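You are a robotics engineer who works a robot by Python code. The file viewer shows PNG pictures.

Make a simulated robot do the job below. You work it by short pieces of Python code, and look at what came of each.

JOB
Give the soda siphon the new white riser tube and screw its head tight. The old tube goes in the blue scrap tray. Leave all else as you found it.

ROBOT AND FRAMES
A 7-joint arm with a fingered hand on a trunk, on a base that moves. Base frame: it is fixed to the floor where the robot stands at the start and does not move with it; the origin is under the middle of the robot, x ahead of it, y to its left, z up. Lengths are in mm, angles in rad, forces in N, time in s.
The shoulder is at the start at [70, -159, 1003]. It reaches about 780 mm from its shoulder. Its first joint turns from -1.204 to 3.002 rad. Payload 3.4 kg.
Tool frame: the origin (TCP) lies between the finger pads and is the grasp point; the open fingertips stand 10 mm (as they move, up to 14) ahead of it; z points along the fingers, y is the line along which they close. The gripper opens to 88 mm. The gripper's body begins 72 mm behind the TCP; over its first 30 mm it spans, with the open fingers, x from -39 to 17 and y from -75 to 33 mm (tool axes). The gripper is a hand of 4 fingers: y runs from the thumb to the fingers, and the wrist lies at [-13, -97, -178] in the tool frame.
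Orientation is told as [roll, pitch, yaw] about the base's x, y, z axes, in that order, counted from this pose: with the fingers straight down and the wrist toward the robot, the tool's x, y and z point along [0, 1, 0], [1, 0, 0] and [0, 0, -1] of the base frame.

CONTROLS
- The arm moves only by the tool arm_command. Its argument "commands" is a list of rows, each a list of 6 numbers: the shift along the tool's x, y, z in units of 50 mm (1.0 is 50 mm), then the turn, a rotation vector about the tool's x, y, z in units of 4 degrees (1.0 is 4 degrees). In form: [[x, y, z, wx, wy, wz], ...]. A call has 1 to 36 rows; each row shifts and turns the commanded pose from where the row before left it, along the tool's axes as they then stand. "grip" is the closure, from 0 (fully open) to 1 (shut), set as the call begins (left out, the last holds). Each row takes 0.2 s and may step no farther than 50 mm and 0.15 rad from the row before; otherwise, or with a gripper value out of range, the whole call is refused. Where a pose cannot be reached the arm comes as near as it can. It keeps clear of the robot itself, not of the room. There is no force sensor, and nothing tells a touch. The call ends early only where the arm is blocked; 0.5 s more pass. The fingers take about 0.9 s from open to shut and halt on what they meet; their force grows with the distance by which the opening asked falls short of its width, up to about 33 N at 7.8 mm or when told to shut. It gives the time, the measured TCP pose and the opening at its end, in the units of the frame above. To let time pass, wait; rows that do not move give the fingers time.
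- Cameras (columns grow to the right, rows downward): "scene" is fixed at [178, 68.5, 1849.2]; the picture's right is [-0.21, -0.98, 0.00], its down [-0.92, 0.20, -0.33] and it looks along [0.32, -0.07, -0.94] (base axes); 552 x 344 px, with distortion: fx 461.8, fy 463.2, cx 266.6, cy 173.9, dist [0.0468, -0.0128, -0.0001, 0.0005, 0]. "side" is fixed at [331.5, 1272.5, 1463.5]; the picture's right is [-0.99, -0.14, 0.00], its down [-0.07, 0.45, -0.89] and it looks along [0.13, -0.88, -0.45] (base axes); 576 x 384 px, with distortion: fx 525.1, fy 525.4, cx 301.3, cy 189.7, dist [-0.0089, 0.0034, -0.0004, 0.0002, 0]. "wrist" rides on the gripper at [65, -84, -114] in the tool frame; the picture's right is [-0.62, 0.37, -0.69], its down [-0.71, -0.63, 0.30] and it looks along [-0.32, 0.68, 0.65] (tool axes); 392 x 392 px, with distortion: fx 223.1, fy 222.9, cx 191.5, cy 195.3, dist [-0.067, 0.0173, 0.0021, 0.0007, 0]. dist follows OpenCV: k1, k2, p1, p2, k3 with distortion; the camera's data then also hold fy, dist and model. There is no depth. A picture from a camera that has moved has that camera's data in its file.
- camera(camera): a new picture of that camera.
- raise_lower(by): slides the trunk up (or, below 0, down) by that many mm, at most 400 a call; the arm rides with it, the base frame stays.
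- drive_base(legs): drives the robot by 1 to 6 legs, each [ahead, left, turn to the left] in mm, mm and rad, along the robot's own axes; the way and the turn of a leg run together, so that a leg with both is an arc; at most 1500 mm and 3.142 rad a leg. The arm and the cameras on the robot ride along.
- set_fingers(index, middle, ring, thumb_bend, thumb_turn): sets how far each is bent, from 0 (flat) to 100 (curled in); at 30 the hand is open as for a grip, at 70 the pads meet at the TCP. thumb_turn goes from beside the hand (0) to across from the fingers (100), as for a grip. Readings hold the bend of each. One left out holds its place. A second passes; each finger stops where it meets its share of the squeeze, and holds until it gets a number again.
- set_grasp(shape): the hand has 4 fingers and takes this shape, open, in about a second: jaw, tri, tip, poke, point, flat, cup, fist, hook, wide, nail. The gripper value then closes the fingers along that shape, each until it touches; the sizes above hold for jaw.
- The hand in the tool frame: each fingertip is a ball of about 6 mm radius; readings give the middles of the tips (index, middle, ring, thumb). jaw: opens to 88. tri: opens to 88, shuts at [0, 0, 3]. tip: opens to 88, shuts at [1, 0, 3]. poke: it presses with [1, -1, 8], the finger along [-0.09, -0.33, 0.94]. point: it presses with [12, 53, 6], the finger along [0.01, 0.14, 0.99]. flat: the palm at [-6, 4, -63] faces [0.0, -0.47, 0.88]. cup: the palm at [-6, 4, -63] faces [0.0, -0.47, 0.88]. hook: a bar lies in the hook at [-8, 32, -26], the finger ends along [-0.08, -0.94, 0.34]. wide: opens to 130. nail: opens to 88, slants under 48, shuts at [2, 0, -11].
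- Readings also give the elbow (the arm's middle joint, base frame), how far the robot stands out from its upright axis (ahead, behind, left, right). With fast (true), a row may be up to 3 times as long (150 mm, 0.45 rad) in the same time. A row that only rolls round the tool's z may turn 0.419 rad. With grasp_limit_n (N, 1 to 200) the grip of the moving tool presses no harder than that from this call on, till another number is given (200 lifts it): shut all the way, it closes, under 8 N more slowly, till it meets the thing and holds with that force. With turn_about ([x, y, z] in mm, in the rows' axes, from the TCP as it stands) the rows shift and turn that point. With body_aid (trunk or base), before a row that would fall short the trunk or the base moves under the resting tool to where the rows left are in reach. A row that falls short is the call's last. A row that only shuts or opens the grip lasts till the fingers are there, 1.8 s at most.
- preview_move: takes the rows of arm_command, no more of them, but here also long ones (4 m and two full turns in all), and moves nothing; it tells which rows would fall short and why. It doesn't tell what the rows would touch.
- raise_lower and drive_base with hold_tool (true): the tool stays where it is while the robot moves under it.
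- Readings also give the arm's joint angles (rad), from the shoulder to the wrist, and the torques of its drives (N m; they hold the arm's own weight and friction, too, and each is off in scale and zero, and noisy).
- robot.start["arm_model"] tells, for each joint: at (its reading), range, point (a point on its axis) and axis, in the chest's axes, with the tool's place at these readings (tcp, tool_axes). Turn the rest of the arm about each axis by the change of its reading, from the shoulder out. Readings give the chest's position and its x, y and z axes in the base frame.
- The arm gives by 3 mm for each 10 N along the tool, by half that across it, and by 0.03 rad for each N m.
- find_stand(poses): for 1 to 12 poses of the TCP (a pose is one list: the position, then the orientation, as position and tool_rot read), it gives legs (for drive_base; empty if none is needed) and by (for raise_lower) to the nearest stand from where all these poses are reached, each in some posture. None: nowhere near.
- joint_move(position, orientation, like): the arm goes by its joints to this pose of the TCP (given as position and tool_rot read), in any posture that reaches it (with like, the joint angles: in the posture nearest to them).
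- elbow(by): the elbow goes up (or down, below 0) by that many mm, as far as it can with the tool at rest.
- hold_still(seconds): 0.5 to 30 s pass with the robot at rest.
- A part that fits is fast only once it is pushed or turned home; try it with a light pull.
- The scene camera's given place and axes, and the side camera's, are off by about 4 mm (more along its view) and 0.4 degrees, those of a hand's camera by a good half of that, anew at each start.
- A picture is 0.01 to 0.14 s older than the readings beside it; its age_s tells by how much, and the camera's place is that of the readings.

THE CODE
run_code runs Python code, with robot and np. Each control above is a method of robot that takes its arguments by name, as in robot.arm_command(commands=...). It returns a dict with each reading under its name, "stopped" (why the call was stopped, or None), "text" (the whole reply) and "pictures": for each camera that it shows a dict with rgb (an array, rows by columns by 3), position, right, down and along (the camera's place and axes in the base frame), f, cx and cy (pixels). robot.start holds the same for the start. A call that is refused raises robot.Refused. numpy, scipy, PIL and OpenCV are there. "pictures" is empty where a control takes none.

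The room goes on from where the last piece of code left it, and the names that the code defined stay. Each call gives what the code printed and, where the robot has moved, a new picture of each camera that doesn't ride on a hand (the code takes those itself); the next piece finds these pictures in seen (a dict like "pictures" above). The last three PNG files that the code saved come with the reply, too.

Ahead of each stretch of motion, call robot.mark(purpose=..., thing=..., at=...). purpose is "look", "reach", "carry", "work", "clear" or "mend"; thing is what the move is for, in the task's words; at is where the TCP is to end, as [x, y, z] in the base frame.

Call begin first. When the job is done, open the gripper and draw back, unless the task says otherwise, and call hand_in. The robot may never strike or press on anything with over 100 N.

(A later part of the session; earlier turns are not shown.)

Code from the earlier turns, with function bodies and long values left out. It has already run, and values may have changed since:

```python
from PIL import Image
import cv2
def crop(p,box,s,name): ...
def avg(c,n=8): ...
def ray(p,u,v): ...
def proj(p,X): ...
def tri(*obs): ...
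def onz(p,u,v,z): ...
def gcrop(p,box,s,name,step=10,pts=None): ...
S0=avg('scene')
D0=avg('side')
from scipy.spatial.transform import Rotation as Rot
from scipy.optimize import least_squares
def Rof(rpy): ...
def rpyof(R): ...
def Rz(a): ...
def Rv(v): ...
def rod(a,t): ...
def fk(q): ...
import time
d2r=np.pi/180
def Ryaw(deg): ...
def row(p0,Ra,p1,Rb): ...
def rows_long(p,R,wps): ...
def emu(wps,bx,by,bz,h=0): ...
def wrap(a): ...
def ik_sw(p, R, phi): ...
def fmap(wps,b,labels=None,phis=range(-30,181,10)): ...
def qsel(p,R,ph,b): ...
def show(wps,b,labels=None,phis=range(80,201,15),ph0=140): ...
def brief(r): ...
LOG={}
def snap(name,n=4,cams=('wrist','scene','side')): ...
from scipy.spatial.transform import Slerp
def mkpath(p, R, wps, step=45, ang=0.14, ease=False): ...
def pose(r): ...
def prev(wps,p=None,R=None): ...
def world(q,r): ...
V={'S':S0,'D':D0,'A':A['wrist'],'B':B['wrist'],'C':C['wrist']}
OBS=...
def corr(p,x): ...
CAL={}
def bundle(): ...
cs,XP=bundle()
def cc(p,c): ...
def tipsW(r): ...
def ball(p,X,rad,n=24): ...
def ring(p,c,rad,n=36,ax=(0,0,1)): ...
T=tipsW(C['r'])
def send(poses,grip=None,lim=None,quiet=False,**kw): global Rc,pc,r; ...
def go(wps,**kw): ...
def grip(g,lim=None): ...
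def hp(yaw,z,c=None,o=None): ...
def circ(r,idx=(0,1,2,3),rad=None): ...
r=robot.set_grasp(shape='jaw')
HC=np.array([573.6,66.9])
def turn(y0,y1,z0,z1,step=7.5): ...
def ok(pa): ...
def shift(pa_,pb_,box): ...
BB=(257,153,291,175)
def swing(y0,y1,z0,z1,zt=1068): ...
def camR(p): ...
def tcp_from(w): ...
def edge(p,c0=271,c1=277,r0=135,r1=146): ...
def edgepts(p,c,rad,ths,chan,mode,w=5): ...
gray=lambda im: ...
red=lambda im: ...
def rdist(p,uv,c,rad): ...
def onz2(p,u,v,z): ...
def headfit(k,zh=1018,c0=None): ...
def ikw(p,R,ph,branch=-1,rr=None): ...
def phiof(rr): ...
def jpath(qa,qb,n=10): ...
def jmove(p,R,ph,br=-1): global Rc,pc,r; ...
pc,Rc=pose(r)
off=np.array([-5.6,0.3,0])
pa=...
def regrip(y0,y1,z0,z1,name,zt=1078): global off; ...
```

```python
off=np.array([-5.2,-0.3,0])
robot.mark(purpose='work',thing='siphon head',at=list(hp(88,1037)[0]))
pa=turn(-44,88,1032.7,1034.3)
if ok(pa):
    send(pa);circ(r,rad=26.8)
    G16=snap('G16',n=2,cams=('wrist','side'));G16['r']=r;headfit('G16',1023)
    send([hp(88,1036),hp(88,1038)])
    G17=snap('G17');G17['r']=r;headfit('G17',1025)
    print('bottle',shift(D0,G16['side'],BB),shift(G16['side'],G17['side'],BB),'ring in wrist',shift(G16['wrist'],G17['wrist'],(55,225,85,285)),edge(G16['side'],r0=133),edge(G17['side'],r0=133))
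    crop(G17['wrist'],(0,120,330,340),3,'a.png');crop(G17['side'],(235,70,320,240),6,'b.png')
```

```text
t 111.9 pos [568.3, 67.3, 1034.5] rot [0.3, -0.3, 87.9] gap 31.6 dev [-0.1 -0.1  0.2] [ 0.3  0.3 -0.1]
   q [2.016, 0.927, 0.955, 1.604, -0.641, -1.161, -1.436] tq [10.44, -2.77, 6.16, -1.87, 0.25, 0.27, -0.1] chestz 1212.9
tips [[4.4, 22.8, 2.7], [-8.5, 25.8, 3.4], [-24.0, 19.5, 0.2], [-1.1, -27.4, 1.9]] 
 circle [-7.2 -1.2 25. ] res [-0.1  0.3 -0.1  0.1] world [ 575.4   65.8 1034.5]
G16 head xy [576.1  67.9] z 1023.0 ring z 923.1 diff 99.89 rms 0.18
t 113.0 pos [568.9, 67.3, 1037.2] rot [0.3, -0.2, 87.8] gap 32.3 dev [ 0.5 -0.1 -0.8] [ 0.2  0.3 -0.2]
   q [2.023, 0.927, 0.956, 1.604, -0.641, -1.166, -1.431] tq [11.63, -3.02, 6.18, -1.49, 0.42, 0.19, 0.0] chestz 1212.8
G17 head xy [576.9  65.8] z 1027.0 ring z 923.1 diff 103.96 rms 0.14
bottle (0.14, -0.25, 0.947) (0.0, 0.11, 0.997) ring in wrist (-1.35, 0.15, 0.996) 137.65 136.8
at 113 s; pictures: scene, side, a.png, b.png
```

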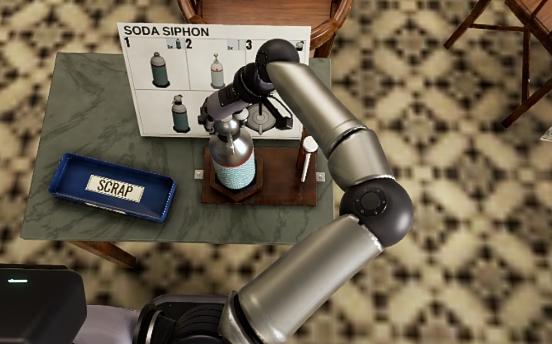

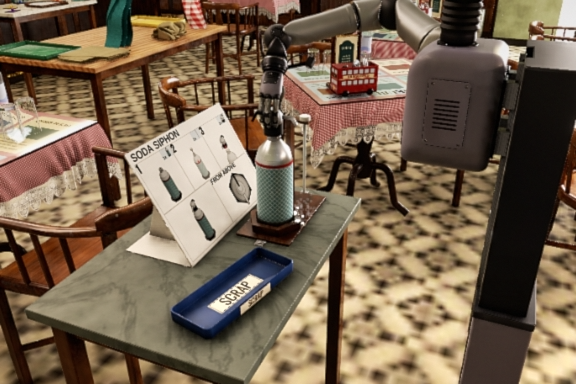

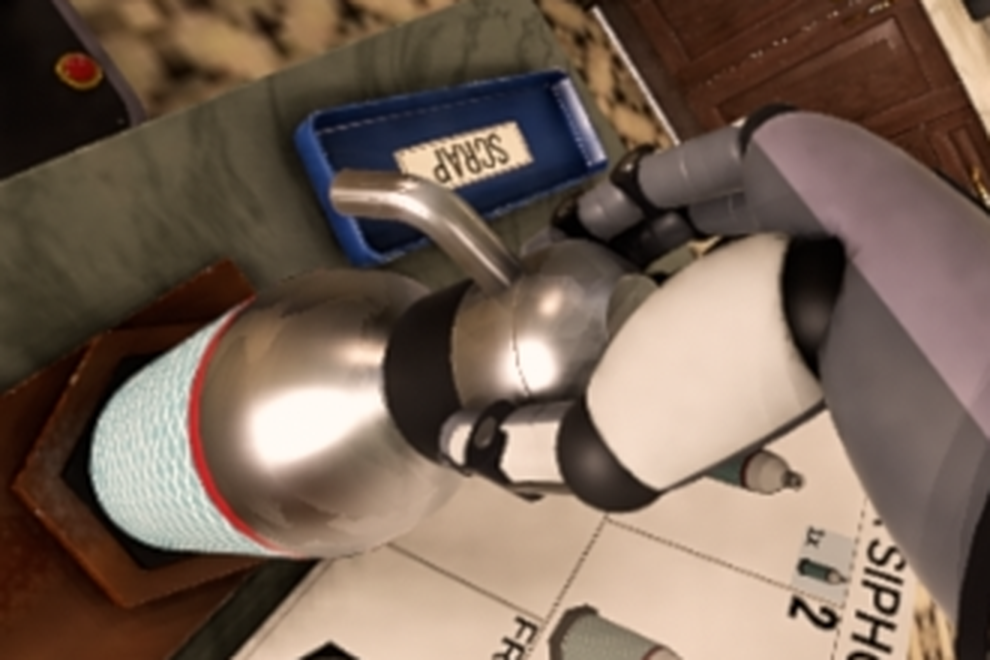

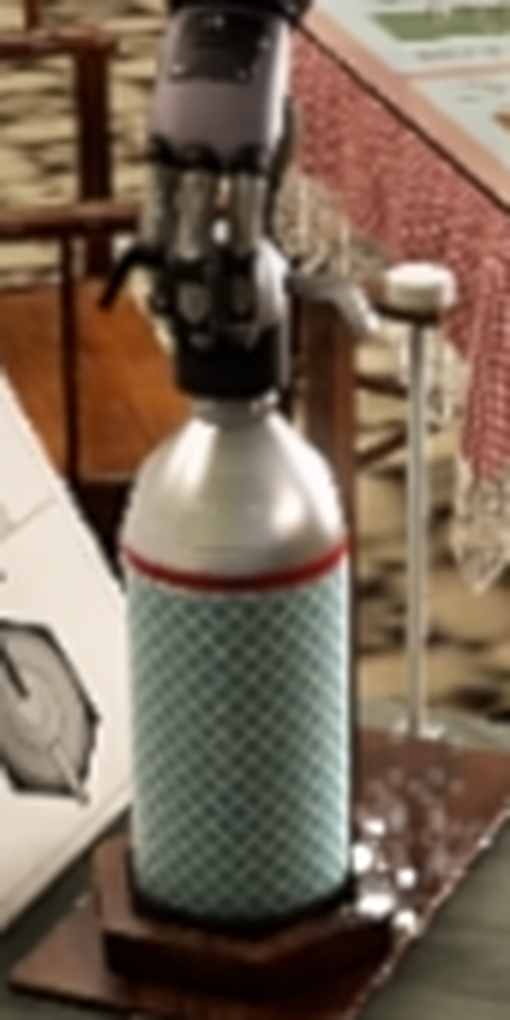

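```python
robot.mark(purpose='carry',thing='siphon head',at=[455,20,773])
go([hp(88,1062)+(8,),hp(88,1095)+(17,)]);circ(r,rad=26.8)
L=snap('L');L['r']=r
gcrop(L['wrist'],(40,160,240,320),6,'a.png');gcrop(L['side'],(240,75,320,175),10,'b.png')
```

```text
t 114.5 pos [569.5, 67.0, 1093.8] rot [0.3, -0.2, 87.8] gap 30.0 dev [ 1.1 -0.4 -1.2] [ 0.2  0.3 -0.2]
   q [2.122, 0.927, 1.002, 1.581, -0.613, -1.283, -1.358] tq [10.93, -3.61, 6.14, -1.62, 0.65, -0.02, 0.05] chestz 1211.3
tips [[7.3, 17.6, 2.7], [-10.4, 26.2, 2.5], [-23.5, 21.9, 1.1], [0.9, -26.0, 1.6]] 
 circle [-10.9  -1.5  25. ] res [-0.4  0.9 -0.2  0.4] world [ 580.3   65.1 1093.7]
at 116 s; pictures: scene, side, a.png, b.png
```

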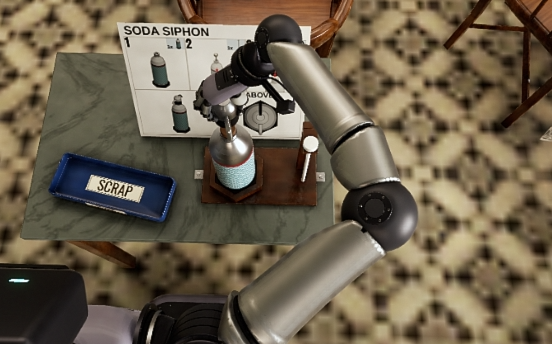

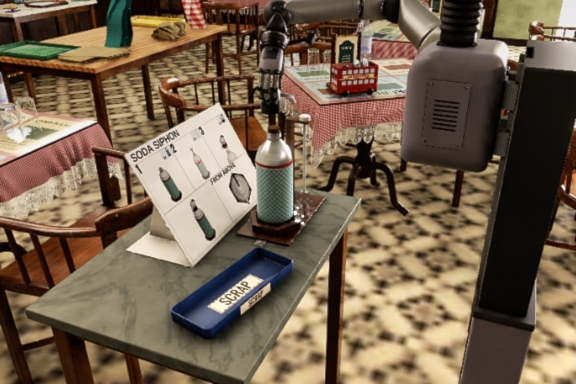

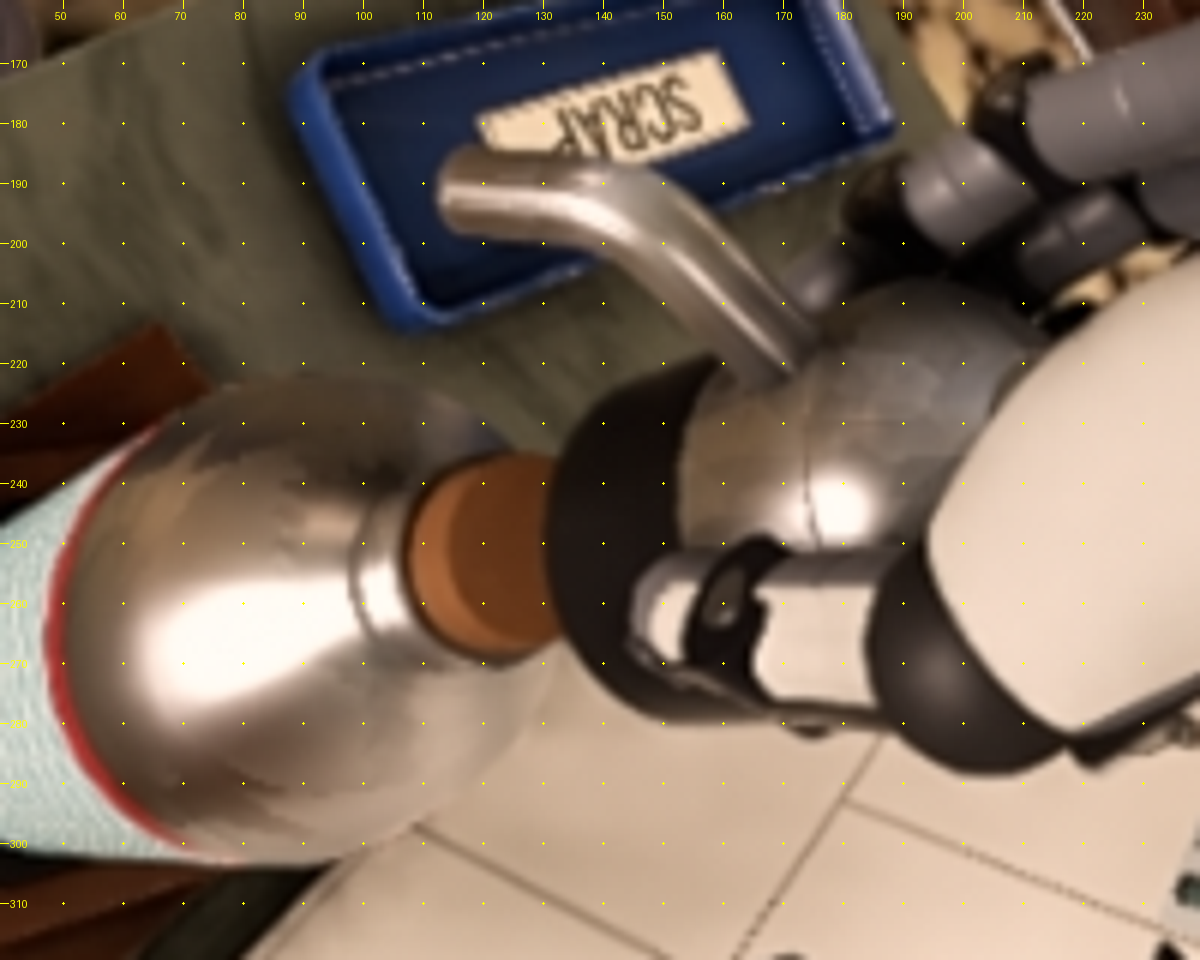

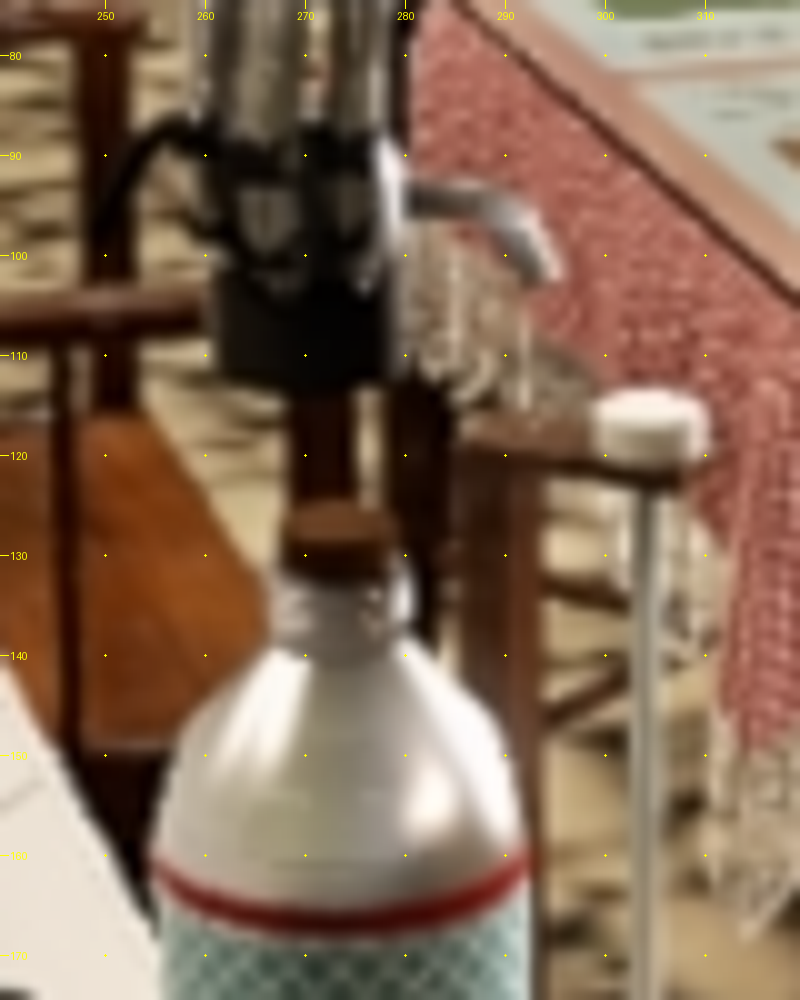

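```python
rr=robot.camera(camera='wrist');w=rr['pictures']['wrist'];print(rr['text'])
print(shift(L['wrist'],w,(110,182,165,205)),shift(L['wrist'],w,(135,225,185,250)),shift(G17['wrist'],w,(135,215,175,245)))
gcrop(w,(40,160,240,320),6,'a.png')
```

```text
taken
(0.31, 0.1, 0.994) (0.31, -0.19, 0.996) (3.28, 5.09, 0.982)
at 116 s; pictures: a.png
```

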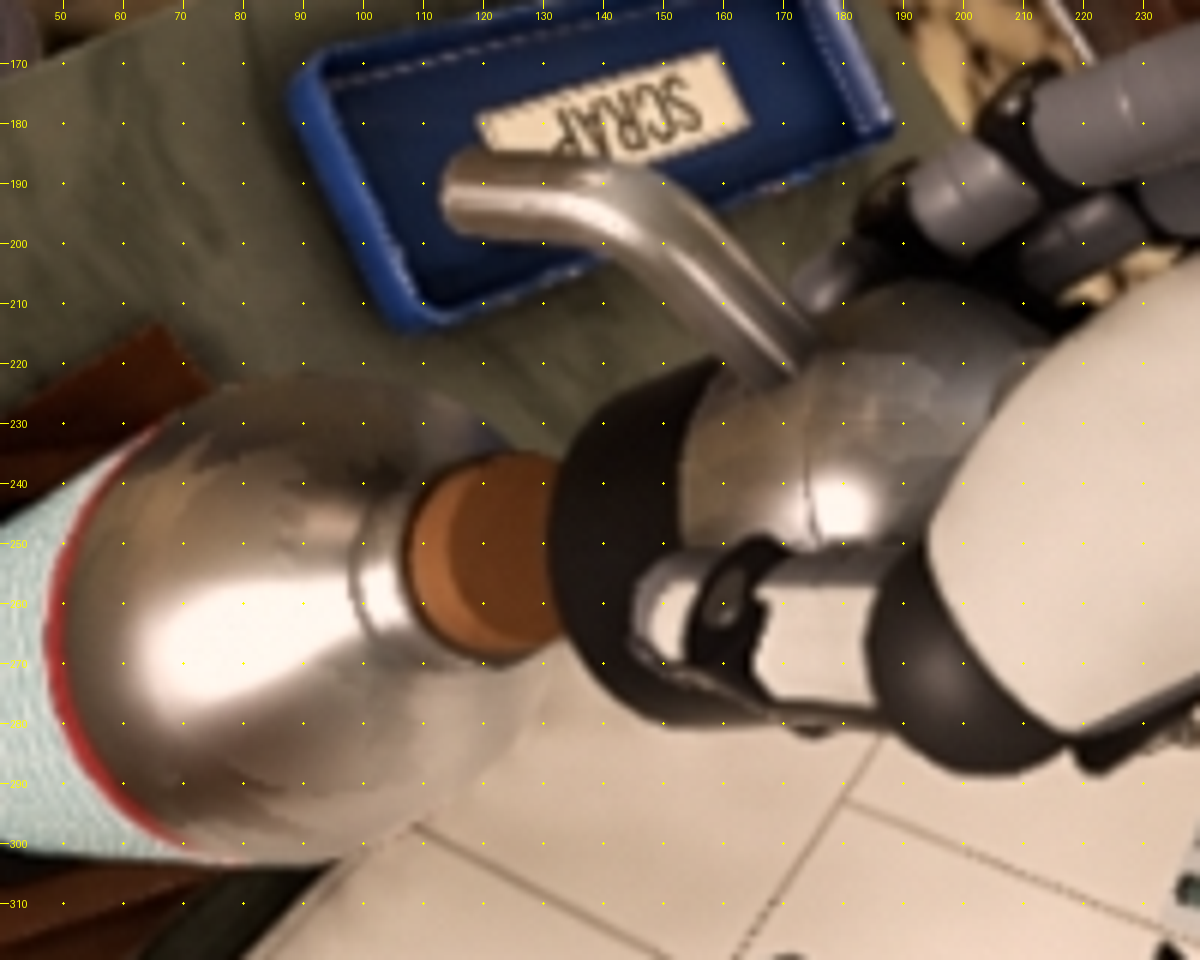

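```python
L2=snap('L2',n=4);L2['r']=L['r']
w=cc(L2['wrist'],'wrist');d=cc(L2['side'],'side');pL,RL=tcp_from(L2['wrist']);print(pL.round(1))
def az_of(p,c): return np.arctan2(*(p['position'][:2]-np.array(c)[:2])[::-1])
c=pL+RL@[-11,-1.5,0];az=az_of(w,c)
u2=edgepts(w,np.r_[c[:2],pL[2]-11.5],23,az+np.linspace(-0.9,0.1,14),gray,'fall',6)
u3=edgepts(w,np.r_[c[:2],pL[2]-42],21.5,az+np.linspace(-1.2,1.2,24),gray,'rise',6)
for u,rad,z in [(u3,21.5,pL[2]-42)]:
    so=least_squares(lambda x:rdist(w,u,x,rad),np.r_[c[:2],z],loss='soft_l1',f_scale=.3);print('collar bottom',so.x.round(1),'tool',(RL.T@(so.x-pL)).round(1),np.abs(so.fun).mean())
# old flange
print(tri((w,127.5,251),(d,273.3,126.8)))
gcrop(w,(80,180,240,300),7,'a.png',pts=np.vstack([u2,u3,ring(w,(*HC,1013),14.5),ring(w,(*HC,1002),14.5)]))
gcrop(d,(240,75,320,175),10,'b.png',pts=np.vstack([ring(d,(*HC,1013),14.5,12),ring(d,(*HC,1002),14.5,12),ring(d,np.r_[c[:2],pL[2]-42],21.5,16)]))
s=cc(L2['scene'],'scene');gcrop(s,(190,70,300,180),9,'c.png',pts=ring(s,(*HC,1013),14.5,12))
```

```text
[ 568.9   65.3 1094.3]
collar bottom [ 573.3   56.4 1070.9] tool [-4.8 -8.8 23.4] 0.056919538473090135
(array([ 574.3,   66.3, 1015. ]), [np.float64(0.4), np.float64(0.4)])
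at 116 s; pictures: a.png, b.png, c.png
```

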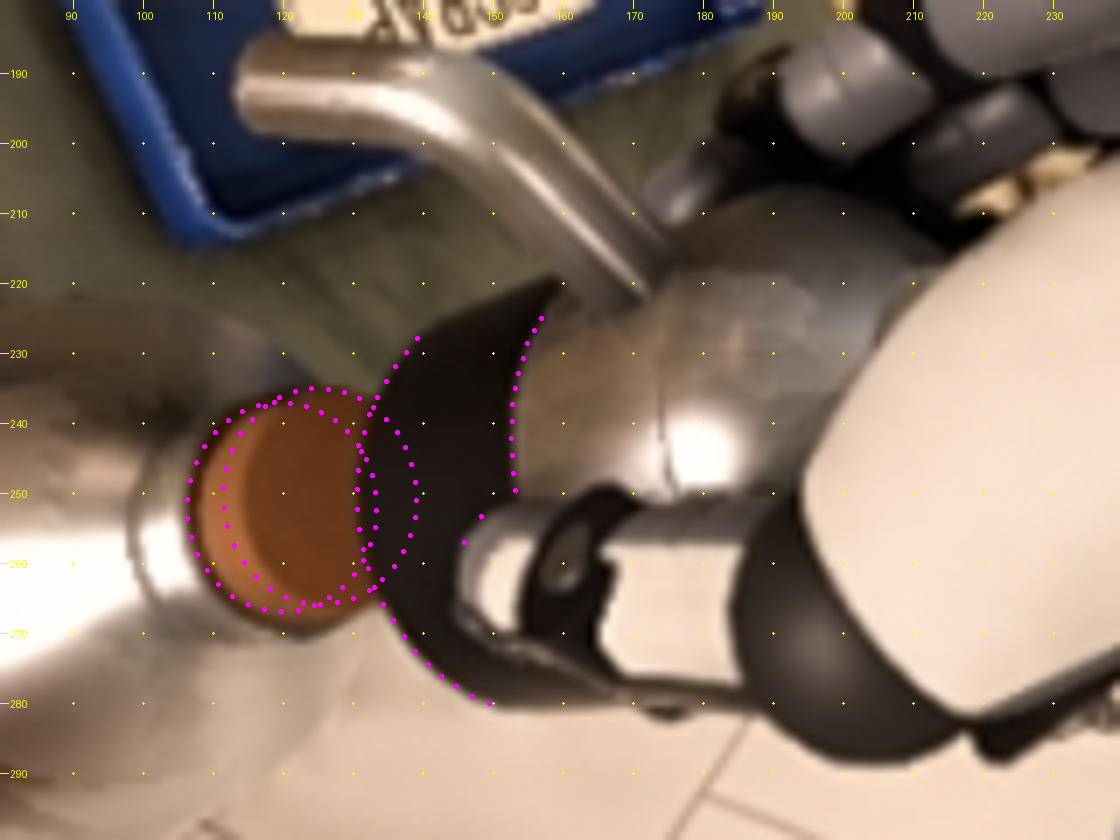

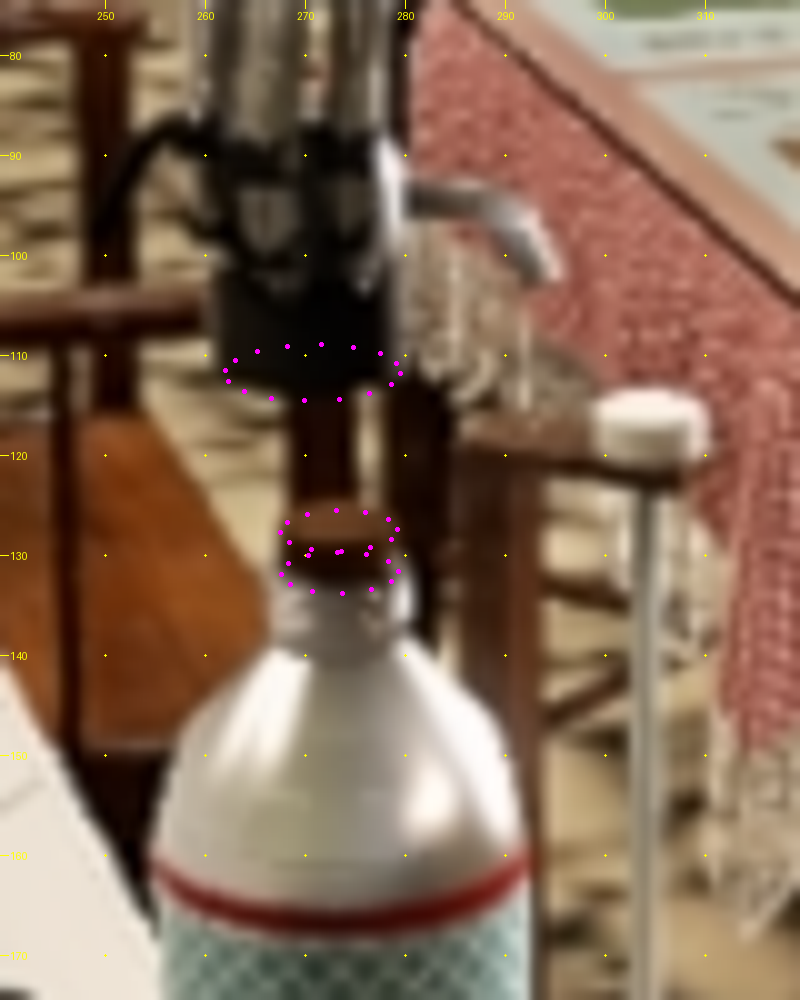

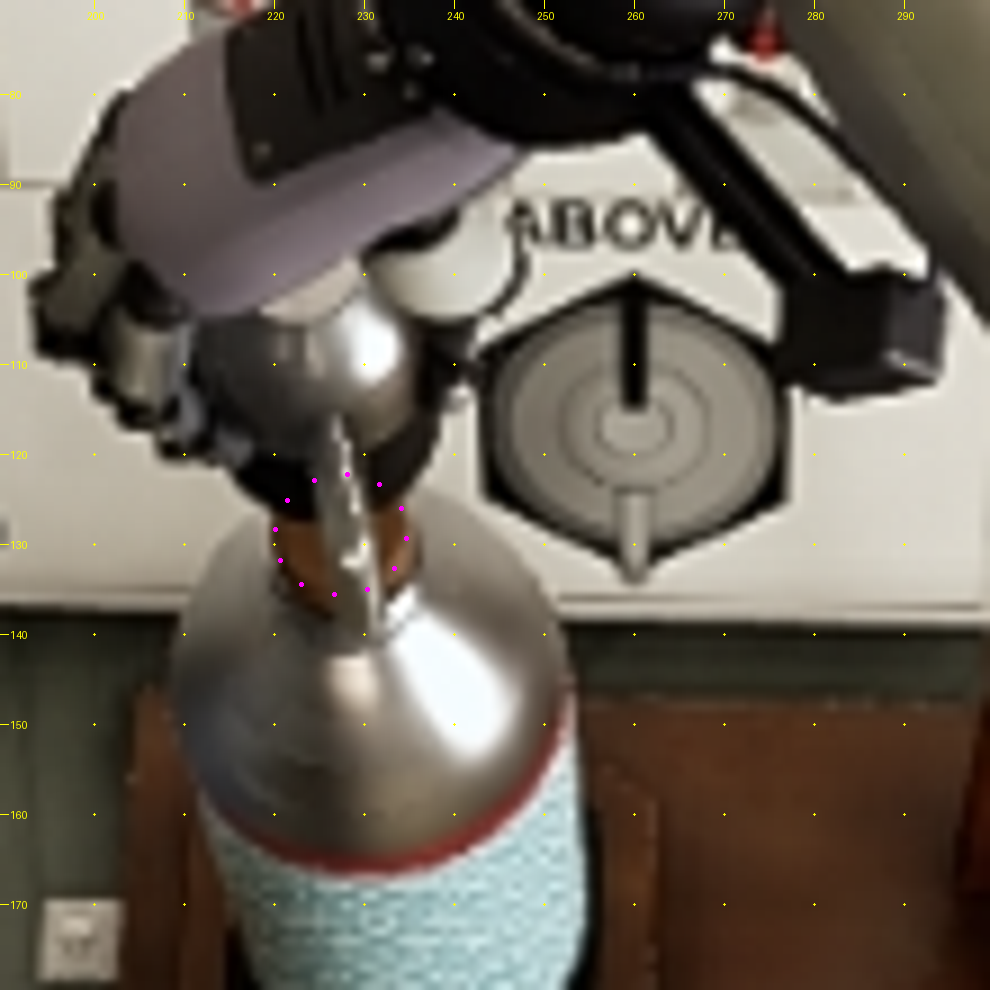

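```python
def cyl(c,rad,z0,z1,n=24,dz=8): return np.array([[c[0]+rad*np.cos(t),c[1]+rad*np.sin(t),z] for z in np.arange(z0,z1+.1,dz) for t in np.linspace(0,2*np.pi,n,endpoint=False)])
NV=np.array([0.973,-0.232,0]);TV=np.array([0.232,0.973,0])
def nt(n,t,z): return NV*n+TV*t+np.array([0,0,z])
def boxp(n0,n1,t0,t1,z0,z1,s=8): return np.array([nt(a,b_,z) for a in np.linspace(n0,n1,int((n1-n0)/s)+2) for b_ in np.linspace(t0,t1,int((t1-t0)/s)+2) for z in np.linspace(z0,z1,int((z1-z0)/s)+2)])
cTR,cTL,cBL=XP['cardTR'],XP['cardTL'],XP['cardBL']
tr=np.array([[713,476,762],[589,220,762],[493,263,762],[621,522,762.]])
OB={'bottle':np.vstack([cyl(HC,47,740,950),cyl(HC,36,958,970),cyl(HC,18,975,1003,dz=7)]),
 'stand':np.vstack([boxp(555,577,17,47,740,985),boxp(505,560,17,47,978,985)]),
 'newtube':np.vstack([cyl((517.5,-89.6),14.5,984,994,dz=5),cyl((517.5,-89.6),4,758,984,n=4)]),
 'card':np.array([cTL+(cTR-cTL)*a+(cBL-cTL)*b_ for a in np.linspace(0,1,40) for b_ in np.linspace(0,1,30)]),
 'tray':np.array([tr[i]+(tr[(i+1)%4]-tr[i])*a for i in range(4) for a in np.linspace(0,1,40)])}
HS=[((0,-50,0),9),((10,-52,-30),11),((5,-50,-65),22),((5,50,0),8),((-23,50,0),8),((5,50,-30),11),((-28,50,-30),11),((0,22,-62),18),((-24,22,-62),18),((-10,-10,-85),30),((-13,-40,-108),36),((-13,-64,-134),42),((-13,-97,-178),45),((65,-84,-114),22),((35,-75,-125),12)]
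def clear(pa,extra=[],skip=(),hs=None):
    hs=(HS if hs is None else hs)+extra;Cc=np.array([h[0] for h in hs],float);Rr=np.array([h[1] for h in hs],float);out={}
    for k,P_ in OB.items():
        if k in skip: continue
        best=(1e9,)
        for i,(p,R) in enumerate(pa):
            Dm=np.linalg.norm((Cc@R.T+p)[:,None]-P_[None],axis=2).min(1)-Rr
            if Dm.min()<best[0]: best=(round(float(Dm.min())),i,hs[Dm.argmin()][0])
        out[k]=best
    out['table']=min((round(float(((Cc@R.T+p)[:,2]-Rr).min()-731)),i) for i,(p,R) in enumerate(pa))
    print(out)
def bez(P_,Rs,n,ease=True,rs=None):
    P_=[np.array(p,float) for p in P_];tt=np.linspace(0,1,400);Q=[np.tile(p,(400,1)) for p in P_]
    while len(Q)>1: Q=[a+(b_-a)*tt[:,None] for a,b_ in zip(Q[:-1],Q[1:])]
    Q=Q[0];s=np.r_[0,np.cumsum(np.linalg.norm(np.diff(Q,axis=0),axis=1))];s/=s[-1]
    sl=Slerp(np.linspace(0,1,len(Rs)) if rs is None else rs,Rot.from_matrix(Rs));out=[]
    for i in range(1,n+1):
        u=i/n
        if ease: u=0.45*u+0.55*(1-np.cos(np.pi*u))/2
        out.append((np.array([np.interp(u,s,Q[:,k]) for k in range(3)]),sl(min(u,1)).as_matrix()))
    ps=[(P_[0],Rs[0])]+out
    print('max step',max(np.linalg.norm(a[0]-b_[0]) for a,b_ in zip(ps,ps[1:])).round(1),max(Rot.from_matrix(a[1].T@b_[1]).magnitude() for a,b_ in zip(ps,ps[1:])).round(3))
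    return out
PK=nt(428,115,0)[:2];print(PK)
off=np.array([-12,-1.5,0])
pe,Re=hp(58,786,PK)
pa=bez([pc,[470,22,1105],[pe[0]-10,pe[1],1060],pe],[Rc,Re,Re],16,rs=[0,0.5,1])
headS=[((-12,-1.5,22),29),((40,-1.5,10),8),((-64,-1.5,5),6)]
clear(pa,headS);print(ok(pa+[hp(58,768,PK)]))
```

```text
[443.124  12.599]
Traceback (most recent call last):
  File "code48", line 40, in <module>
    pa=bez([pc,[470,22,1105],[pe[0]-10,pe[1],1060],pe],[Rc,Re,Re],16,rs=[0,0.5,1])
  File "code48", line 35, in bez
    print('max step',max(np.linalg.norm(a[0]-b_[0]) for a,b_ in zip(ps,ps[1:])).round(1),max(Rot.from_matrix(a[1].T@b_[1]).magnitude() for a,b_ in zip(ps,ps[1:])).round(3))
                                                                                         ^^^^^^^^^^^^^^^^^^^^^^^^^^^^^^^^^^^^^^^^^^^^^^^^^^^^^^^^^^^^^^^^^^^^^^^^^^^^^^^
AttributeError: 'float' object has no attribute 'round'
at 116 s; pictures: none, as the robot has not moved
```

```python
def bez(P_,Rs,n,ease=True,rs=None):
    P_=[np.array(p,float) for p in P_];tt=np.linspace(0,1,400);Q=[np.tile(p,(400,1)) for p in P_]
    while len(Q)>1: Q=[a+(b_-a)*tt[:,None] for a,b_ in zip(Q[:-1],Q[1:])]
    Q=Q[0];s=np.r_[0,np.cumsum(np.linalg.norm(np.diff(Q,axis=0),axis=1))];s/=s[-1]
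    sl=Slerp(np.linspace(0,1,len(Rs)) if rs is None else rs,Rot.from_matrix(Rs));out=[]
    for i in range(1,n+1):
        u=i/n
        if ease: u=0.45*u+0.55*(1-np.cos(np.pi*u))/2
        out.append((np.array([np.interp(u,s,Q[:,k]) for k in range(3)]),sl(min(u,1)).as_matrix()))
    ps=[(P_[0],Rs[0])]+out
    print('max step',round(max(np.linalg.norm(a[0]-b_[0]) for a,b_ in zip(ps,ps[1:])),1),round(max(Rot.from_matrix(a[1].T@b_[1]).magnitude() for a,b_ in zip(ps,ps[1:])),3))
    return out
pa=bez([pc,[470,22,1105],[pe[0]-10,pe[1],1060],pe],[Rc,Re,Re],16,rs=[0,0.5,1])
headS=[((-12,-1.5,22),29),((40,-1.5,10),8),((-64,-1.5,5),6)]
clear(pa,headS);print(ok(pa+[hp(58,768,PK)]))
```

```text
max step 32.6 0.086
{'bottle': (33, 9, (-28, 50, -30)), 'stand': (53, 7, (-64, -1.5, 5)), 'newtube': (59, 7, (-64, -1.5, 5)), 'card': (167, 15, (-64, -1.5, 5)), 'tray': (189, 15, (5, 50, 0)), 'table': (4, 15)}
True
at 116 s; pictures: scene, side
```

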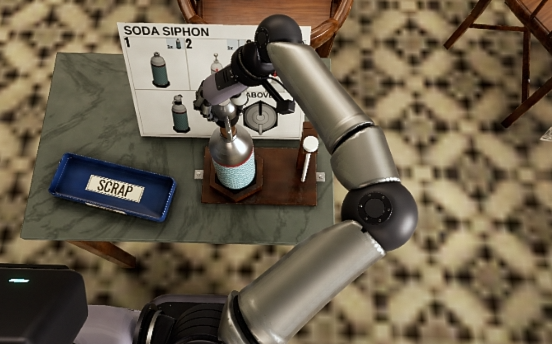

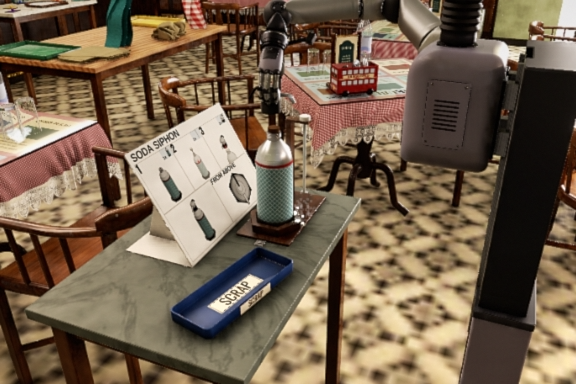

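```python
robot.mark(purpose='carry',thing='siphon head',at=list(hp(58,770,PK)[0]))
send(pa+[hp(58,780,PK)]);circ(r,rad=26.8)
M1=snap('M1',n=1);M1['r']=r
gcrop(M1['wrist'],(0,100,260,340),4,'a.png');gcrop(M1['side'],(270,150,380,250),9,'b.png')
```

```text
t 120.2 pos [432.3, 20.7, 779.9] rot [0.2, 0.2, 57.8] gap 27.7 dev [-1.4  0.5 -0.1] [-0.   0.3 -0.2]
   q [1.567, 1.248, 0.665, 1.815, -0.682, -0.342, -1.618] tq [6.39, -0.48, 4.46, 1.13, 0.31, 0.0, -0.04] chestz 1211.7
tips [[4.5, 17.5, 3.2], [-10.3, 25.4, 3.2], [-22.6, 22.6, 0.0], [0.4, -25.8, 2.3]] 
 circle [-13.   -2.2  25. ] res [-0.5  0.9 -0.2  0.3] world [442.1  12.  779.9]
at 120 s; pictures: scene, side, a.png, b.png
```

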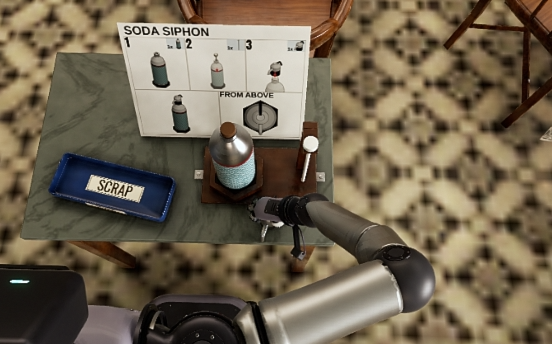

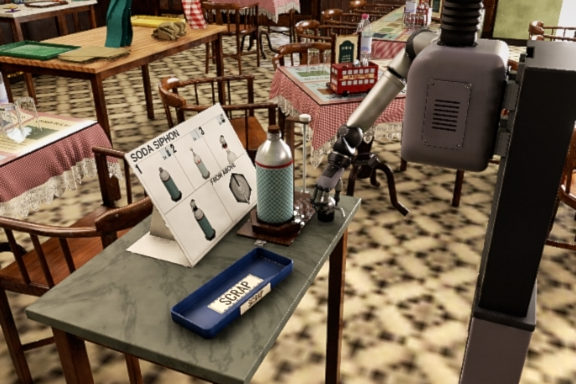

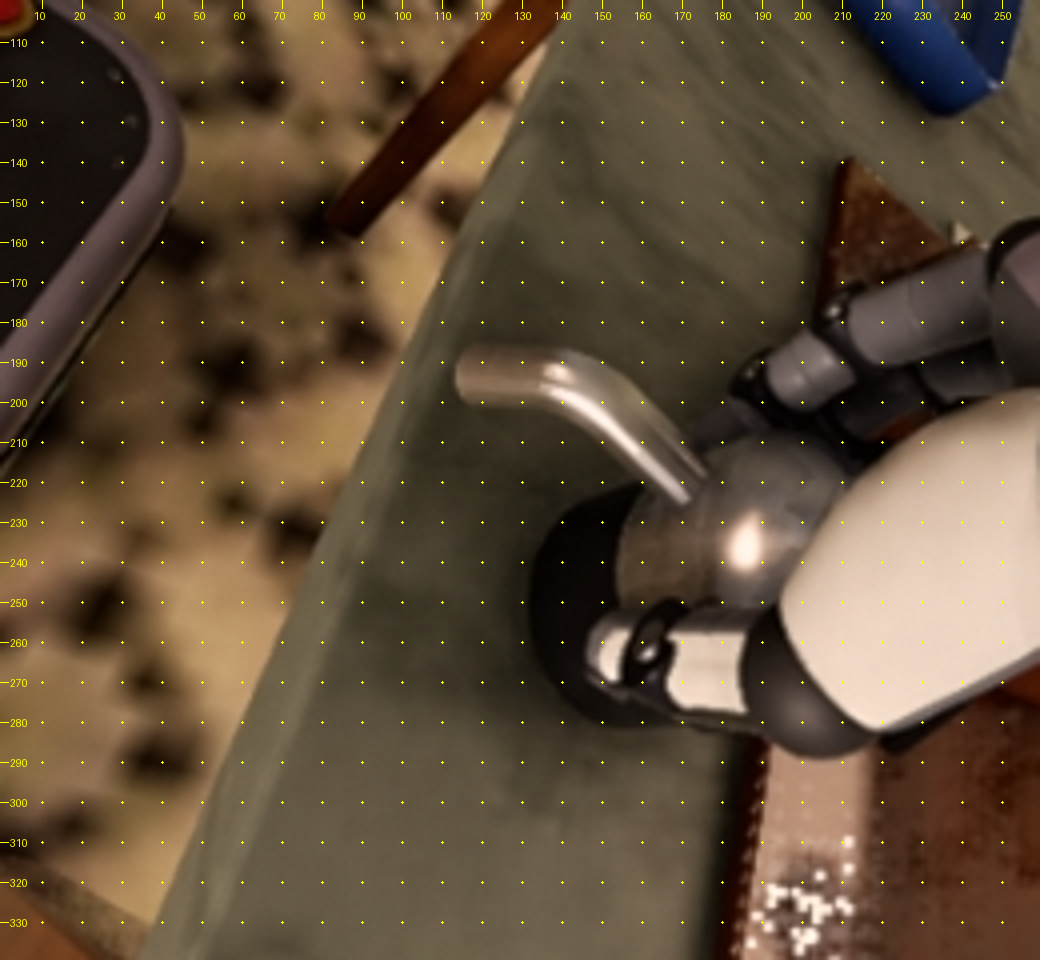

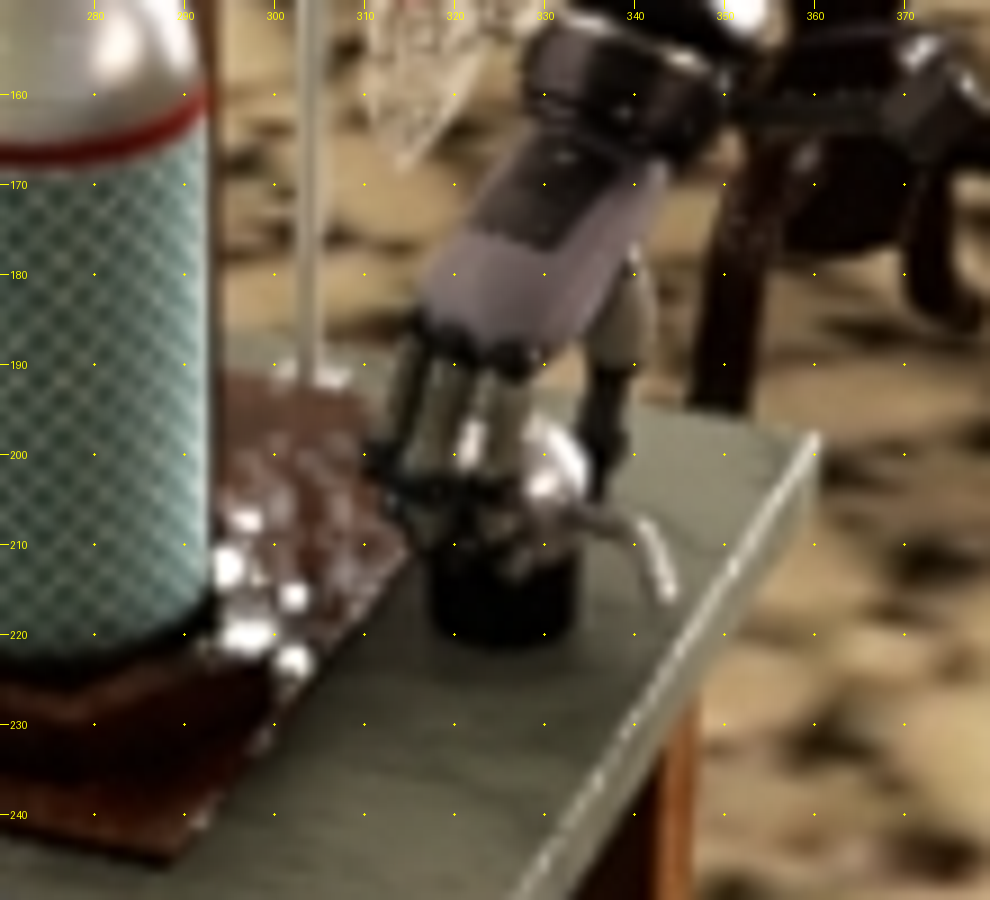

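```python
send([hp(58,776,PK),hp(58,773,PK),hp(58,771,PK)]);circ(r,rad=26.8)
M2=snap('M2',n=1,cams=('wrist','side'));M2['r']=r
print(tcp_from(M1['wrist'])[0].round(1),tcp_from(M2['wrist'])[0].round(1),shift(M1['side'],M2['side'],(314,212,338,226)),shift(M1['wrist'],M2['wrist'],(110,182,165,205)))
```

```text
t 121.1 pos [434.1, 20.1, 774.1] rot [-0.2, 0.1, 57.8] gap 27.7 dev [ 0.4 -0.1  3.1] [-0.2 -0.1 -0.2]
   q [1.52, 1.237, 0.698, 1.794, -0.653, -0.333, -1.653] tq [3.43, -0.51, 2.04, 0.89, -0.02, 0.08, -0.08] chestz 1210.9
tips [[4.5, 17.5, 3.2], [-10.3, 25.4, 3.2], [-23.1, 22.7, 0.2], [0.2, -25.5, 1.7]] 
 circle [-13.2  -2.   25. ] res [-0.4  0.8 -0.2  0.3] world [444.2  11.4 774.1]
[432.7  18.9 779.4] [432.8  18.  774.6] (-0.21, 1.41, 0.983) (0.44, 0.22, 0.994)
at 121 s; pictures: scene, side
```

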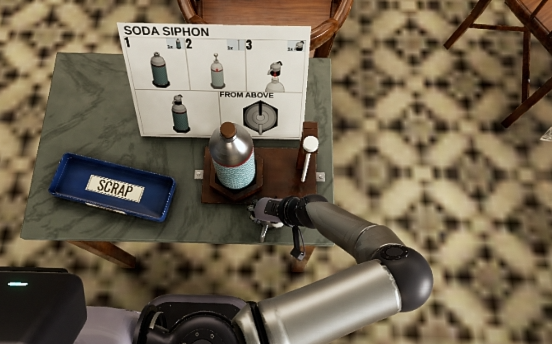

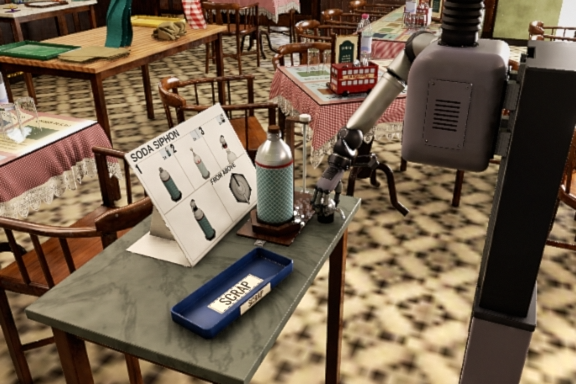

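```python
# card plane from fitted points
Pp=np.array([XP[k] for k in ['cardTR','cardTL','cardBL','hexUR','hexLR','hexT']]);c0=Pp.mean(0);nrm=np.linalg.svd(Pp-c0)[2][2];print((Pp-c0)@nrm)
eu=(cTR-cTL);eu-=nrm*(eu@nrm);eu/=np.linalg.norm(eu);ev=np.cross(nrm,eu);ev*=np.sign(ev@(cBL-cTL));O=cTL-nrm*((cTL-c0)@nrm)
def rect(p,O,eu,ev,u0,u1,v0,v1,s=1.):
    U,W=np.meshgrid(np.arange(u0,u1,s),np.arange(v0,v1,s));X=O+U.reshape(-1,1)*eu+W.reshape(-1,1)*ev
    uv=proj(p,X).astype(np.float32);dep=(X-p['position'])@p['along'];rr_=np.linalg.norm(X-p['position'],axis=1)
    uv[dep<0.45*rr_]=-50
    return cv2.remap(p['rgb'],uv[:,0].reshape(U.shape),uv[:,1].reshape(U.shape),cv2.INTER_CUBIC)
keys=['A','B','C','E','G','G2','G4','G10','G12','HI','E5','F7','G13','G15','G16','L2']
W={k:LOG[k]['wrist'] for k in keys+['M1']}
tiles=[rect(cc(W[k],'wrist'),O,eu,ev,0,420,0,310,1.5) for k in keys]
Image.fromarray(np.vstack([np.hstack(tiles[i*4:i*4+4]) for i in range(4)])).save('a.png')
Image.fromarray(rect(cc(S0,'scene'),O,eu,ev,0,420,0,310,0.5)).save('b.png')
```

```text
[-1.05948508  0.74173399 -0.9226442   1.03494048  0.34316453 -0.13770972]
at 121 s; pictures: a.png, b.png
```

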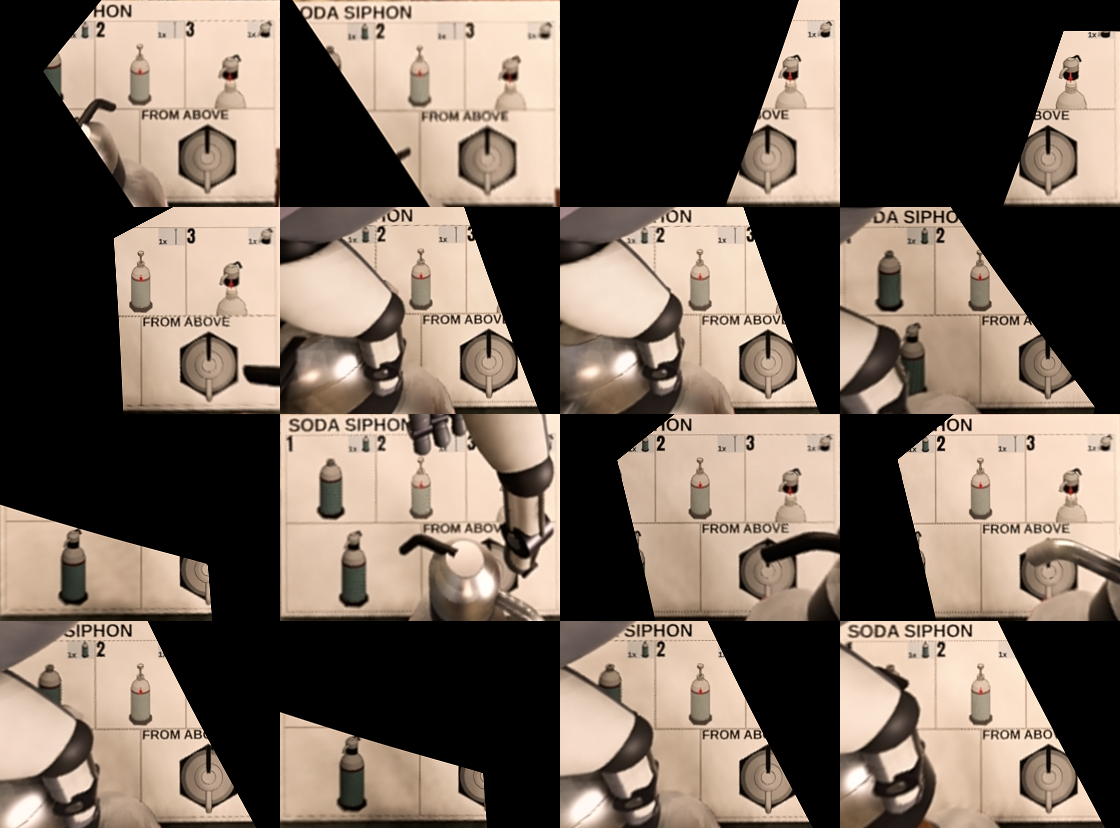

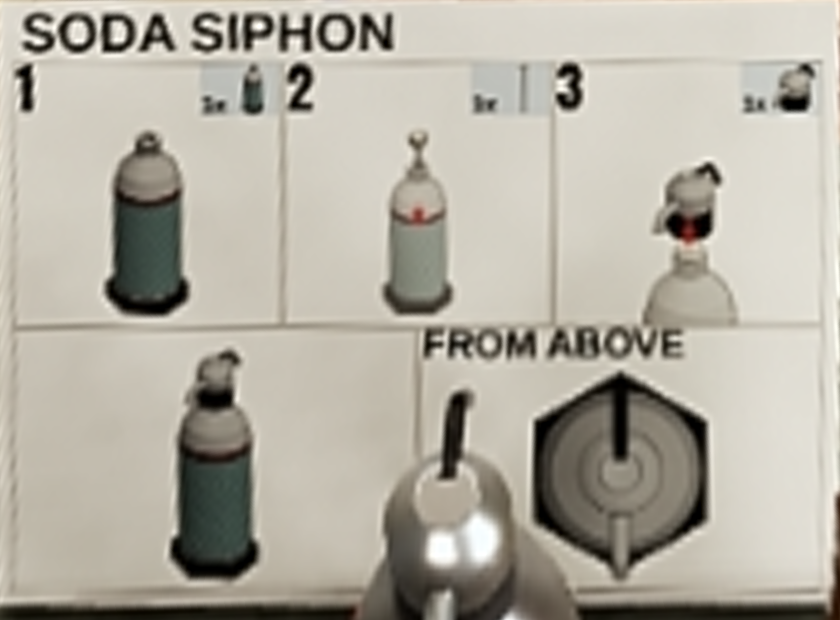

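```python
def g32(im): return cv2.GaussianBlur(cv2.cvtColor(im,cv2.COLOR_RGB2GRAY).astype(np.float32),(0,0),1.5)
def match(views,O,eu,ev,patches,tag,h=17):
    for j,(u,v) in enumerate(patches):
        ref=g32(rect(cc(S0,'scene'),O,eu,ev,u-h,u+h,v-h,v+h));ob={}
        for k,p in views.items():
            raw=rect(p,O,eu,ev,u-h-7,u+h+7,v-h-7,v+h+7)
            if (raw.sum(2)==0).any(): continue
            im=g32(raw);m=cv2.matchTemplate(im,ref,cv2.TM_CCOEFF_NORMED);_,sc,_,(a,b_)=cv2.minMaxLoc(m)
            if sc<0.88 or a in(0,14) or b_ in(0,14): continue
            da=0.5*(m[b_,a-1]-m[b_,a+1])/(m[b_,a-1]-2*m[b_,a]+m[b_,a+1]);db=0.5*(m[b_-1,a]-m[b_+1,a])/(m[b_-1,a]-2*m[b_,a]+m[b_+1,a])
            ob[k]=tuple(proj(p,O+(u+a+da-7)*eu+(v+b_+db-7)*ev)[0])
        if len(ob)>=3: OBS[f'{tag}{j}']=ob
V.update(W);views={k:cc(p,'wrist') for k,p in W.items()};views['S']=cc(S0,'scene');views['D']=cc(D0,'side')
match(views,O,eu,ev,[(30,18),(125,18),(180,18),(150,44),(285,44),(394,45),(73,85),(73,145),(209,100),(209,145),(343,102),(230,172),(325,172),(310,205),(310,275),(345,215),(277,215),(107,190),(107,275)],'c')
lu=XP['lab2']-XP['lab1'];lu[2]=0;lu/=np.linalg.norm(lu);lv=np.cross(lu,[0,0,1.]);lv*=np.sign(lv@(XP['lab4']-XP['lab1']))
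match(views,np.r_[XP['lab1'][:2],739],lu,lv,[(15,21),(50,21),(90,21),(128,21)],'l',h=25)
OBS['boardFL']['M1']=(212,138.5)
print({k:len(v) for k,v in OBS.items()})
FIX=[('C',T[0],(193.7,183.7),1.),('C',T[1],(203.5,195),1.),('C',T[3],(138.5,299.7),1.5),('D',T[0],(275.9,81),.8),('D',T[1],(281.7,82),.8),('D',T[3],(260.8,91.4),.8)]
from scipy.sparse import lil_matrix
def bundle2():
    names=list(OBS);wv=[k for k in V if k not in ('S','D')];nc=18+6*len(wv)
    X0=np.array([tri(*[(V[k],*uv) for k,uv in OBS[n].items()])[0] for n in names])
    per={k:([i for i,n in enumerate(names) if k in OBS[n]],np.array([OBS[n][k] for n in names if k in OBS[n]])) for k in V}
    def un(x):
        cs={'S':corr(V['S'],x[0:6]),'D':corr(V['D'],x[6:12])}
        for i,k in enumerate(wv): cs[k]=corr(V[k],x[12:18]+x[18+6*i:24+6*i])
        return cs,x[nc:].reshape(-1,3)
    sg=np.array([4,4,6,.007,.007,.007]*2+[2.3,2.3,3,.004,.004,.004]+[.7,.7,.7,.003,.003,.003]*len(wv))
    ih=names.index('headtop')
    def f(x):
        cs,X=un(x);res=[((proj(cs[k],X[ii])-uv)/0.4).ravel() for k,(ii,uv) in per.items() if len(ii)]
        res+=[(proj(cs[k],P_)[0]-uv)/s for k,P_,uv,s in FIX]+[(X[ih,:2]-[573.7,66.4])/0.7]
        return np.concatenate(res+[x[:nc]/sg])
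    so=least_squares(f,np.r_[np.zeros(nc),X0.ravel()],loss='soft_l1',x_scale=np.r_[[1,1,1,.002,.002,.002]*(3+len(wv)),np.ones(X0.size)],max_nfev=25)
    cs,X=un(so.x);CAL.update(scene=so.x[:6],side=so.x[6:12],wrist=so.x[12:18])
    for k in CAL: print(k,CAL[k][:3].round(1),(CAL[k][3:]/d2r).round(2))
    for i,k in enumerate(wv): print(k,len(per[k][0]),so.x[18+6*i:21+6*i].round(1),(so.x[21+6*i:24+6*i]/d2r).round(2))
    print('rms',np.sqrt((so.fun**2).mean()),[(proj(cs[k],P_)[0]-uv).round(1) for k,P_,uv,s in FIX])
    return cs,dict(zip(names,X))
t0=time.time();cs,XP=bundle2();print(time.time()-t0)
for k in ['tubetop','headtop','tubebot','postBL','postBR','boardFL','boardFR','tableFR','lab1','lab2','lab3','lab4']: print(k,XP[k].round(1))
```

```text
{'tubetop': 5, 'headtop': 3, 'cardTR': 5, 'postBL': 4, 'postBR': 4, 'boardFR': 5, 'boardFL': 4, 'tableFR': 4, 'hexUR': 4, 'hexLR': 4, 'hexT': 4, 'boltR': 4, 'boltL': 3, 'tubebot': 4, 'levertip': 5, 'cardTL': 2, 'cardBL': 2, 'lab1': 2, 'lab2': 2, 'lab3': 2, 'lab4': 2, 'c0': 3, 'c1': 7, 'c2': 5, 'c3': 7, 'c4': 5, 'c5': 6, 'c6': 6, 'c8': 13, 'c9': 14, 'c10': 6, 'c11': 13, 'c12': 6, 'c13': 5, 'c14': 13, 'c15': 6, 'c16': 7, 'l0': 8, 'l1': 7, 'l2': 5, 'l3': 5}
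scene [ 0.2 -2.   8.3] [ 0.17 -0.33 -0.16]
side [0.4 0.6 9.3] [ 0.11  0.18 -0.14]
wrist [ 1.1  3.6 -2.4] [-0.09  0.13 -0.03]
A 24 [ 0.3  0.1 -0.6] [-0.    0.03 -0.12]
B 25 [0. 0. 0.] [ 0.02  0.08 -0.06]
C 18 [ 0.5 -0.2 -0.4] [-0.02  0.01 -0.16]
E 2 [-0.1 -0.1 -0.1] [ 0.04 -0.05  0.02]
G 7 [-0.2 -0.  -0. ] [ 0.03 -0.07 -0.02]
G2 10 [-0.5 -0.2  1.3] [ 0.02 -0.08  0.06]
G4 11 [-0.2  0.1  0.3] [-0.07  0.01  0.12]
G10 5 [ 0.  -0.1 -0.4] [-0.04  0.03  0.04]
G12 0 [ 0. -0. -0.] [-0.  0. -0.]
HI 6 [-0.  -0.  -0.1] [ 0.02 -0.02 -0.  ]
E5 8 [ 0.2  0.2 -0.2] [-0.07  0.06 -0.  ]
F7 8 [-0. -0.  0.] [-0.   -0.    0.07]
G13 9 [0.  0.  0.3] [-0.01  0.08  0.05]
G15 0 [0. 0. 0.] [ 0. -0. -0.]
G16 10 [0.  0.2 0. ] [ 0.01 -0.04 -0.06]
L2 10 [0.  0.1 0.1] [0.02 0.03 0.03]
M1 3 [ 0.1  0.2 -0. ] [ 0.    0.01 -0.03]
rms 0.4294078502737402 [array([-0.1,  0.2]), array([-0.4,  0.3]), array([ 0.1, -0. ]), array([-0.1, -0.3]), array([-0.5, -0.4]), array([ 0. , -0.2])]
28.356850147247314
tubetop [517.8 -89.4 996.7]
headtop [ 573.8   66.3 1053.6]
tubebot [516.2 -90.  762.6]
postBL [571.4 -87.8 986.3]
postBR [ 564.3 -114.9  987.5]
boardFL [521.1 165.1 745.2]
boardFR [ 455.5 -109.4  744.7]
tableFR [ 352.4 -131.7  734.7]
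lab1 [652.  423.6 743.8]
lab2 [590.4 297.2 744. ]
lab3 [554.6 315.8 741.7]
lab4 [616.4 442.  742.1]
at 121 s; pictures: none, as the robot has not moved
```

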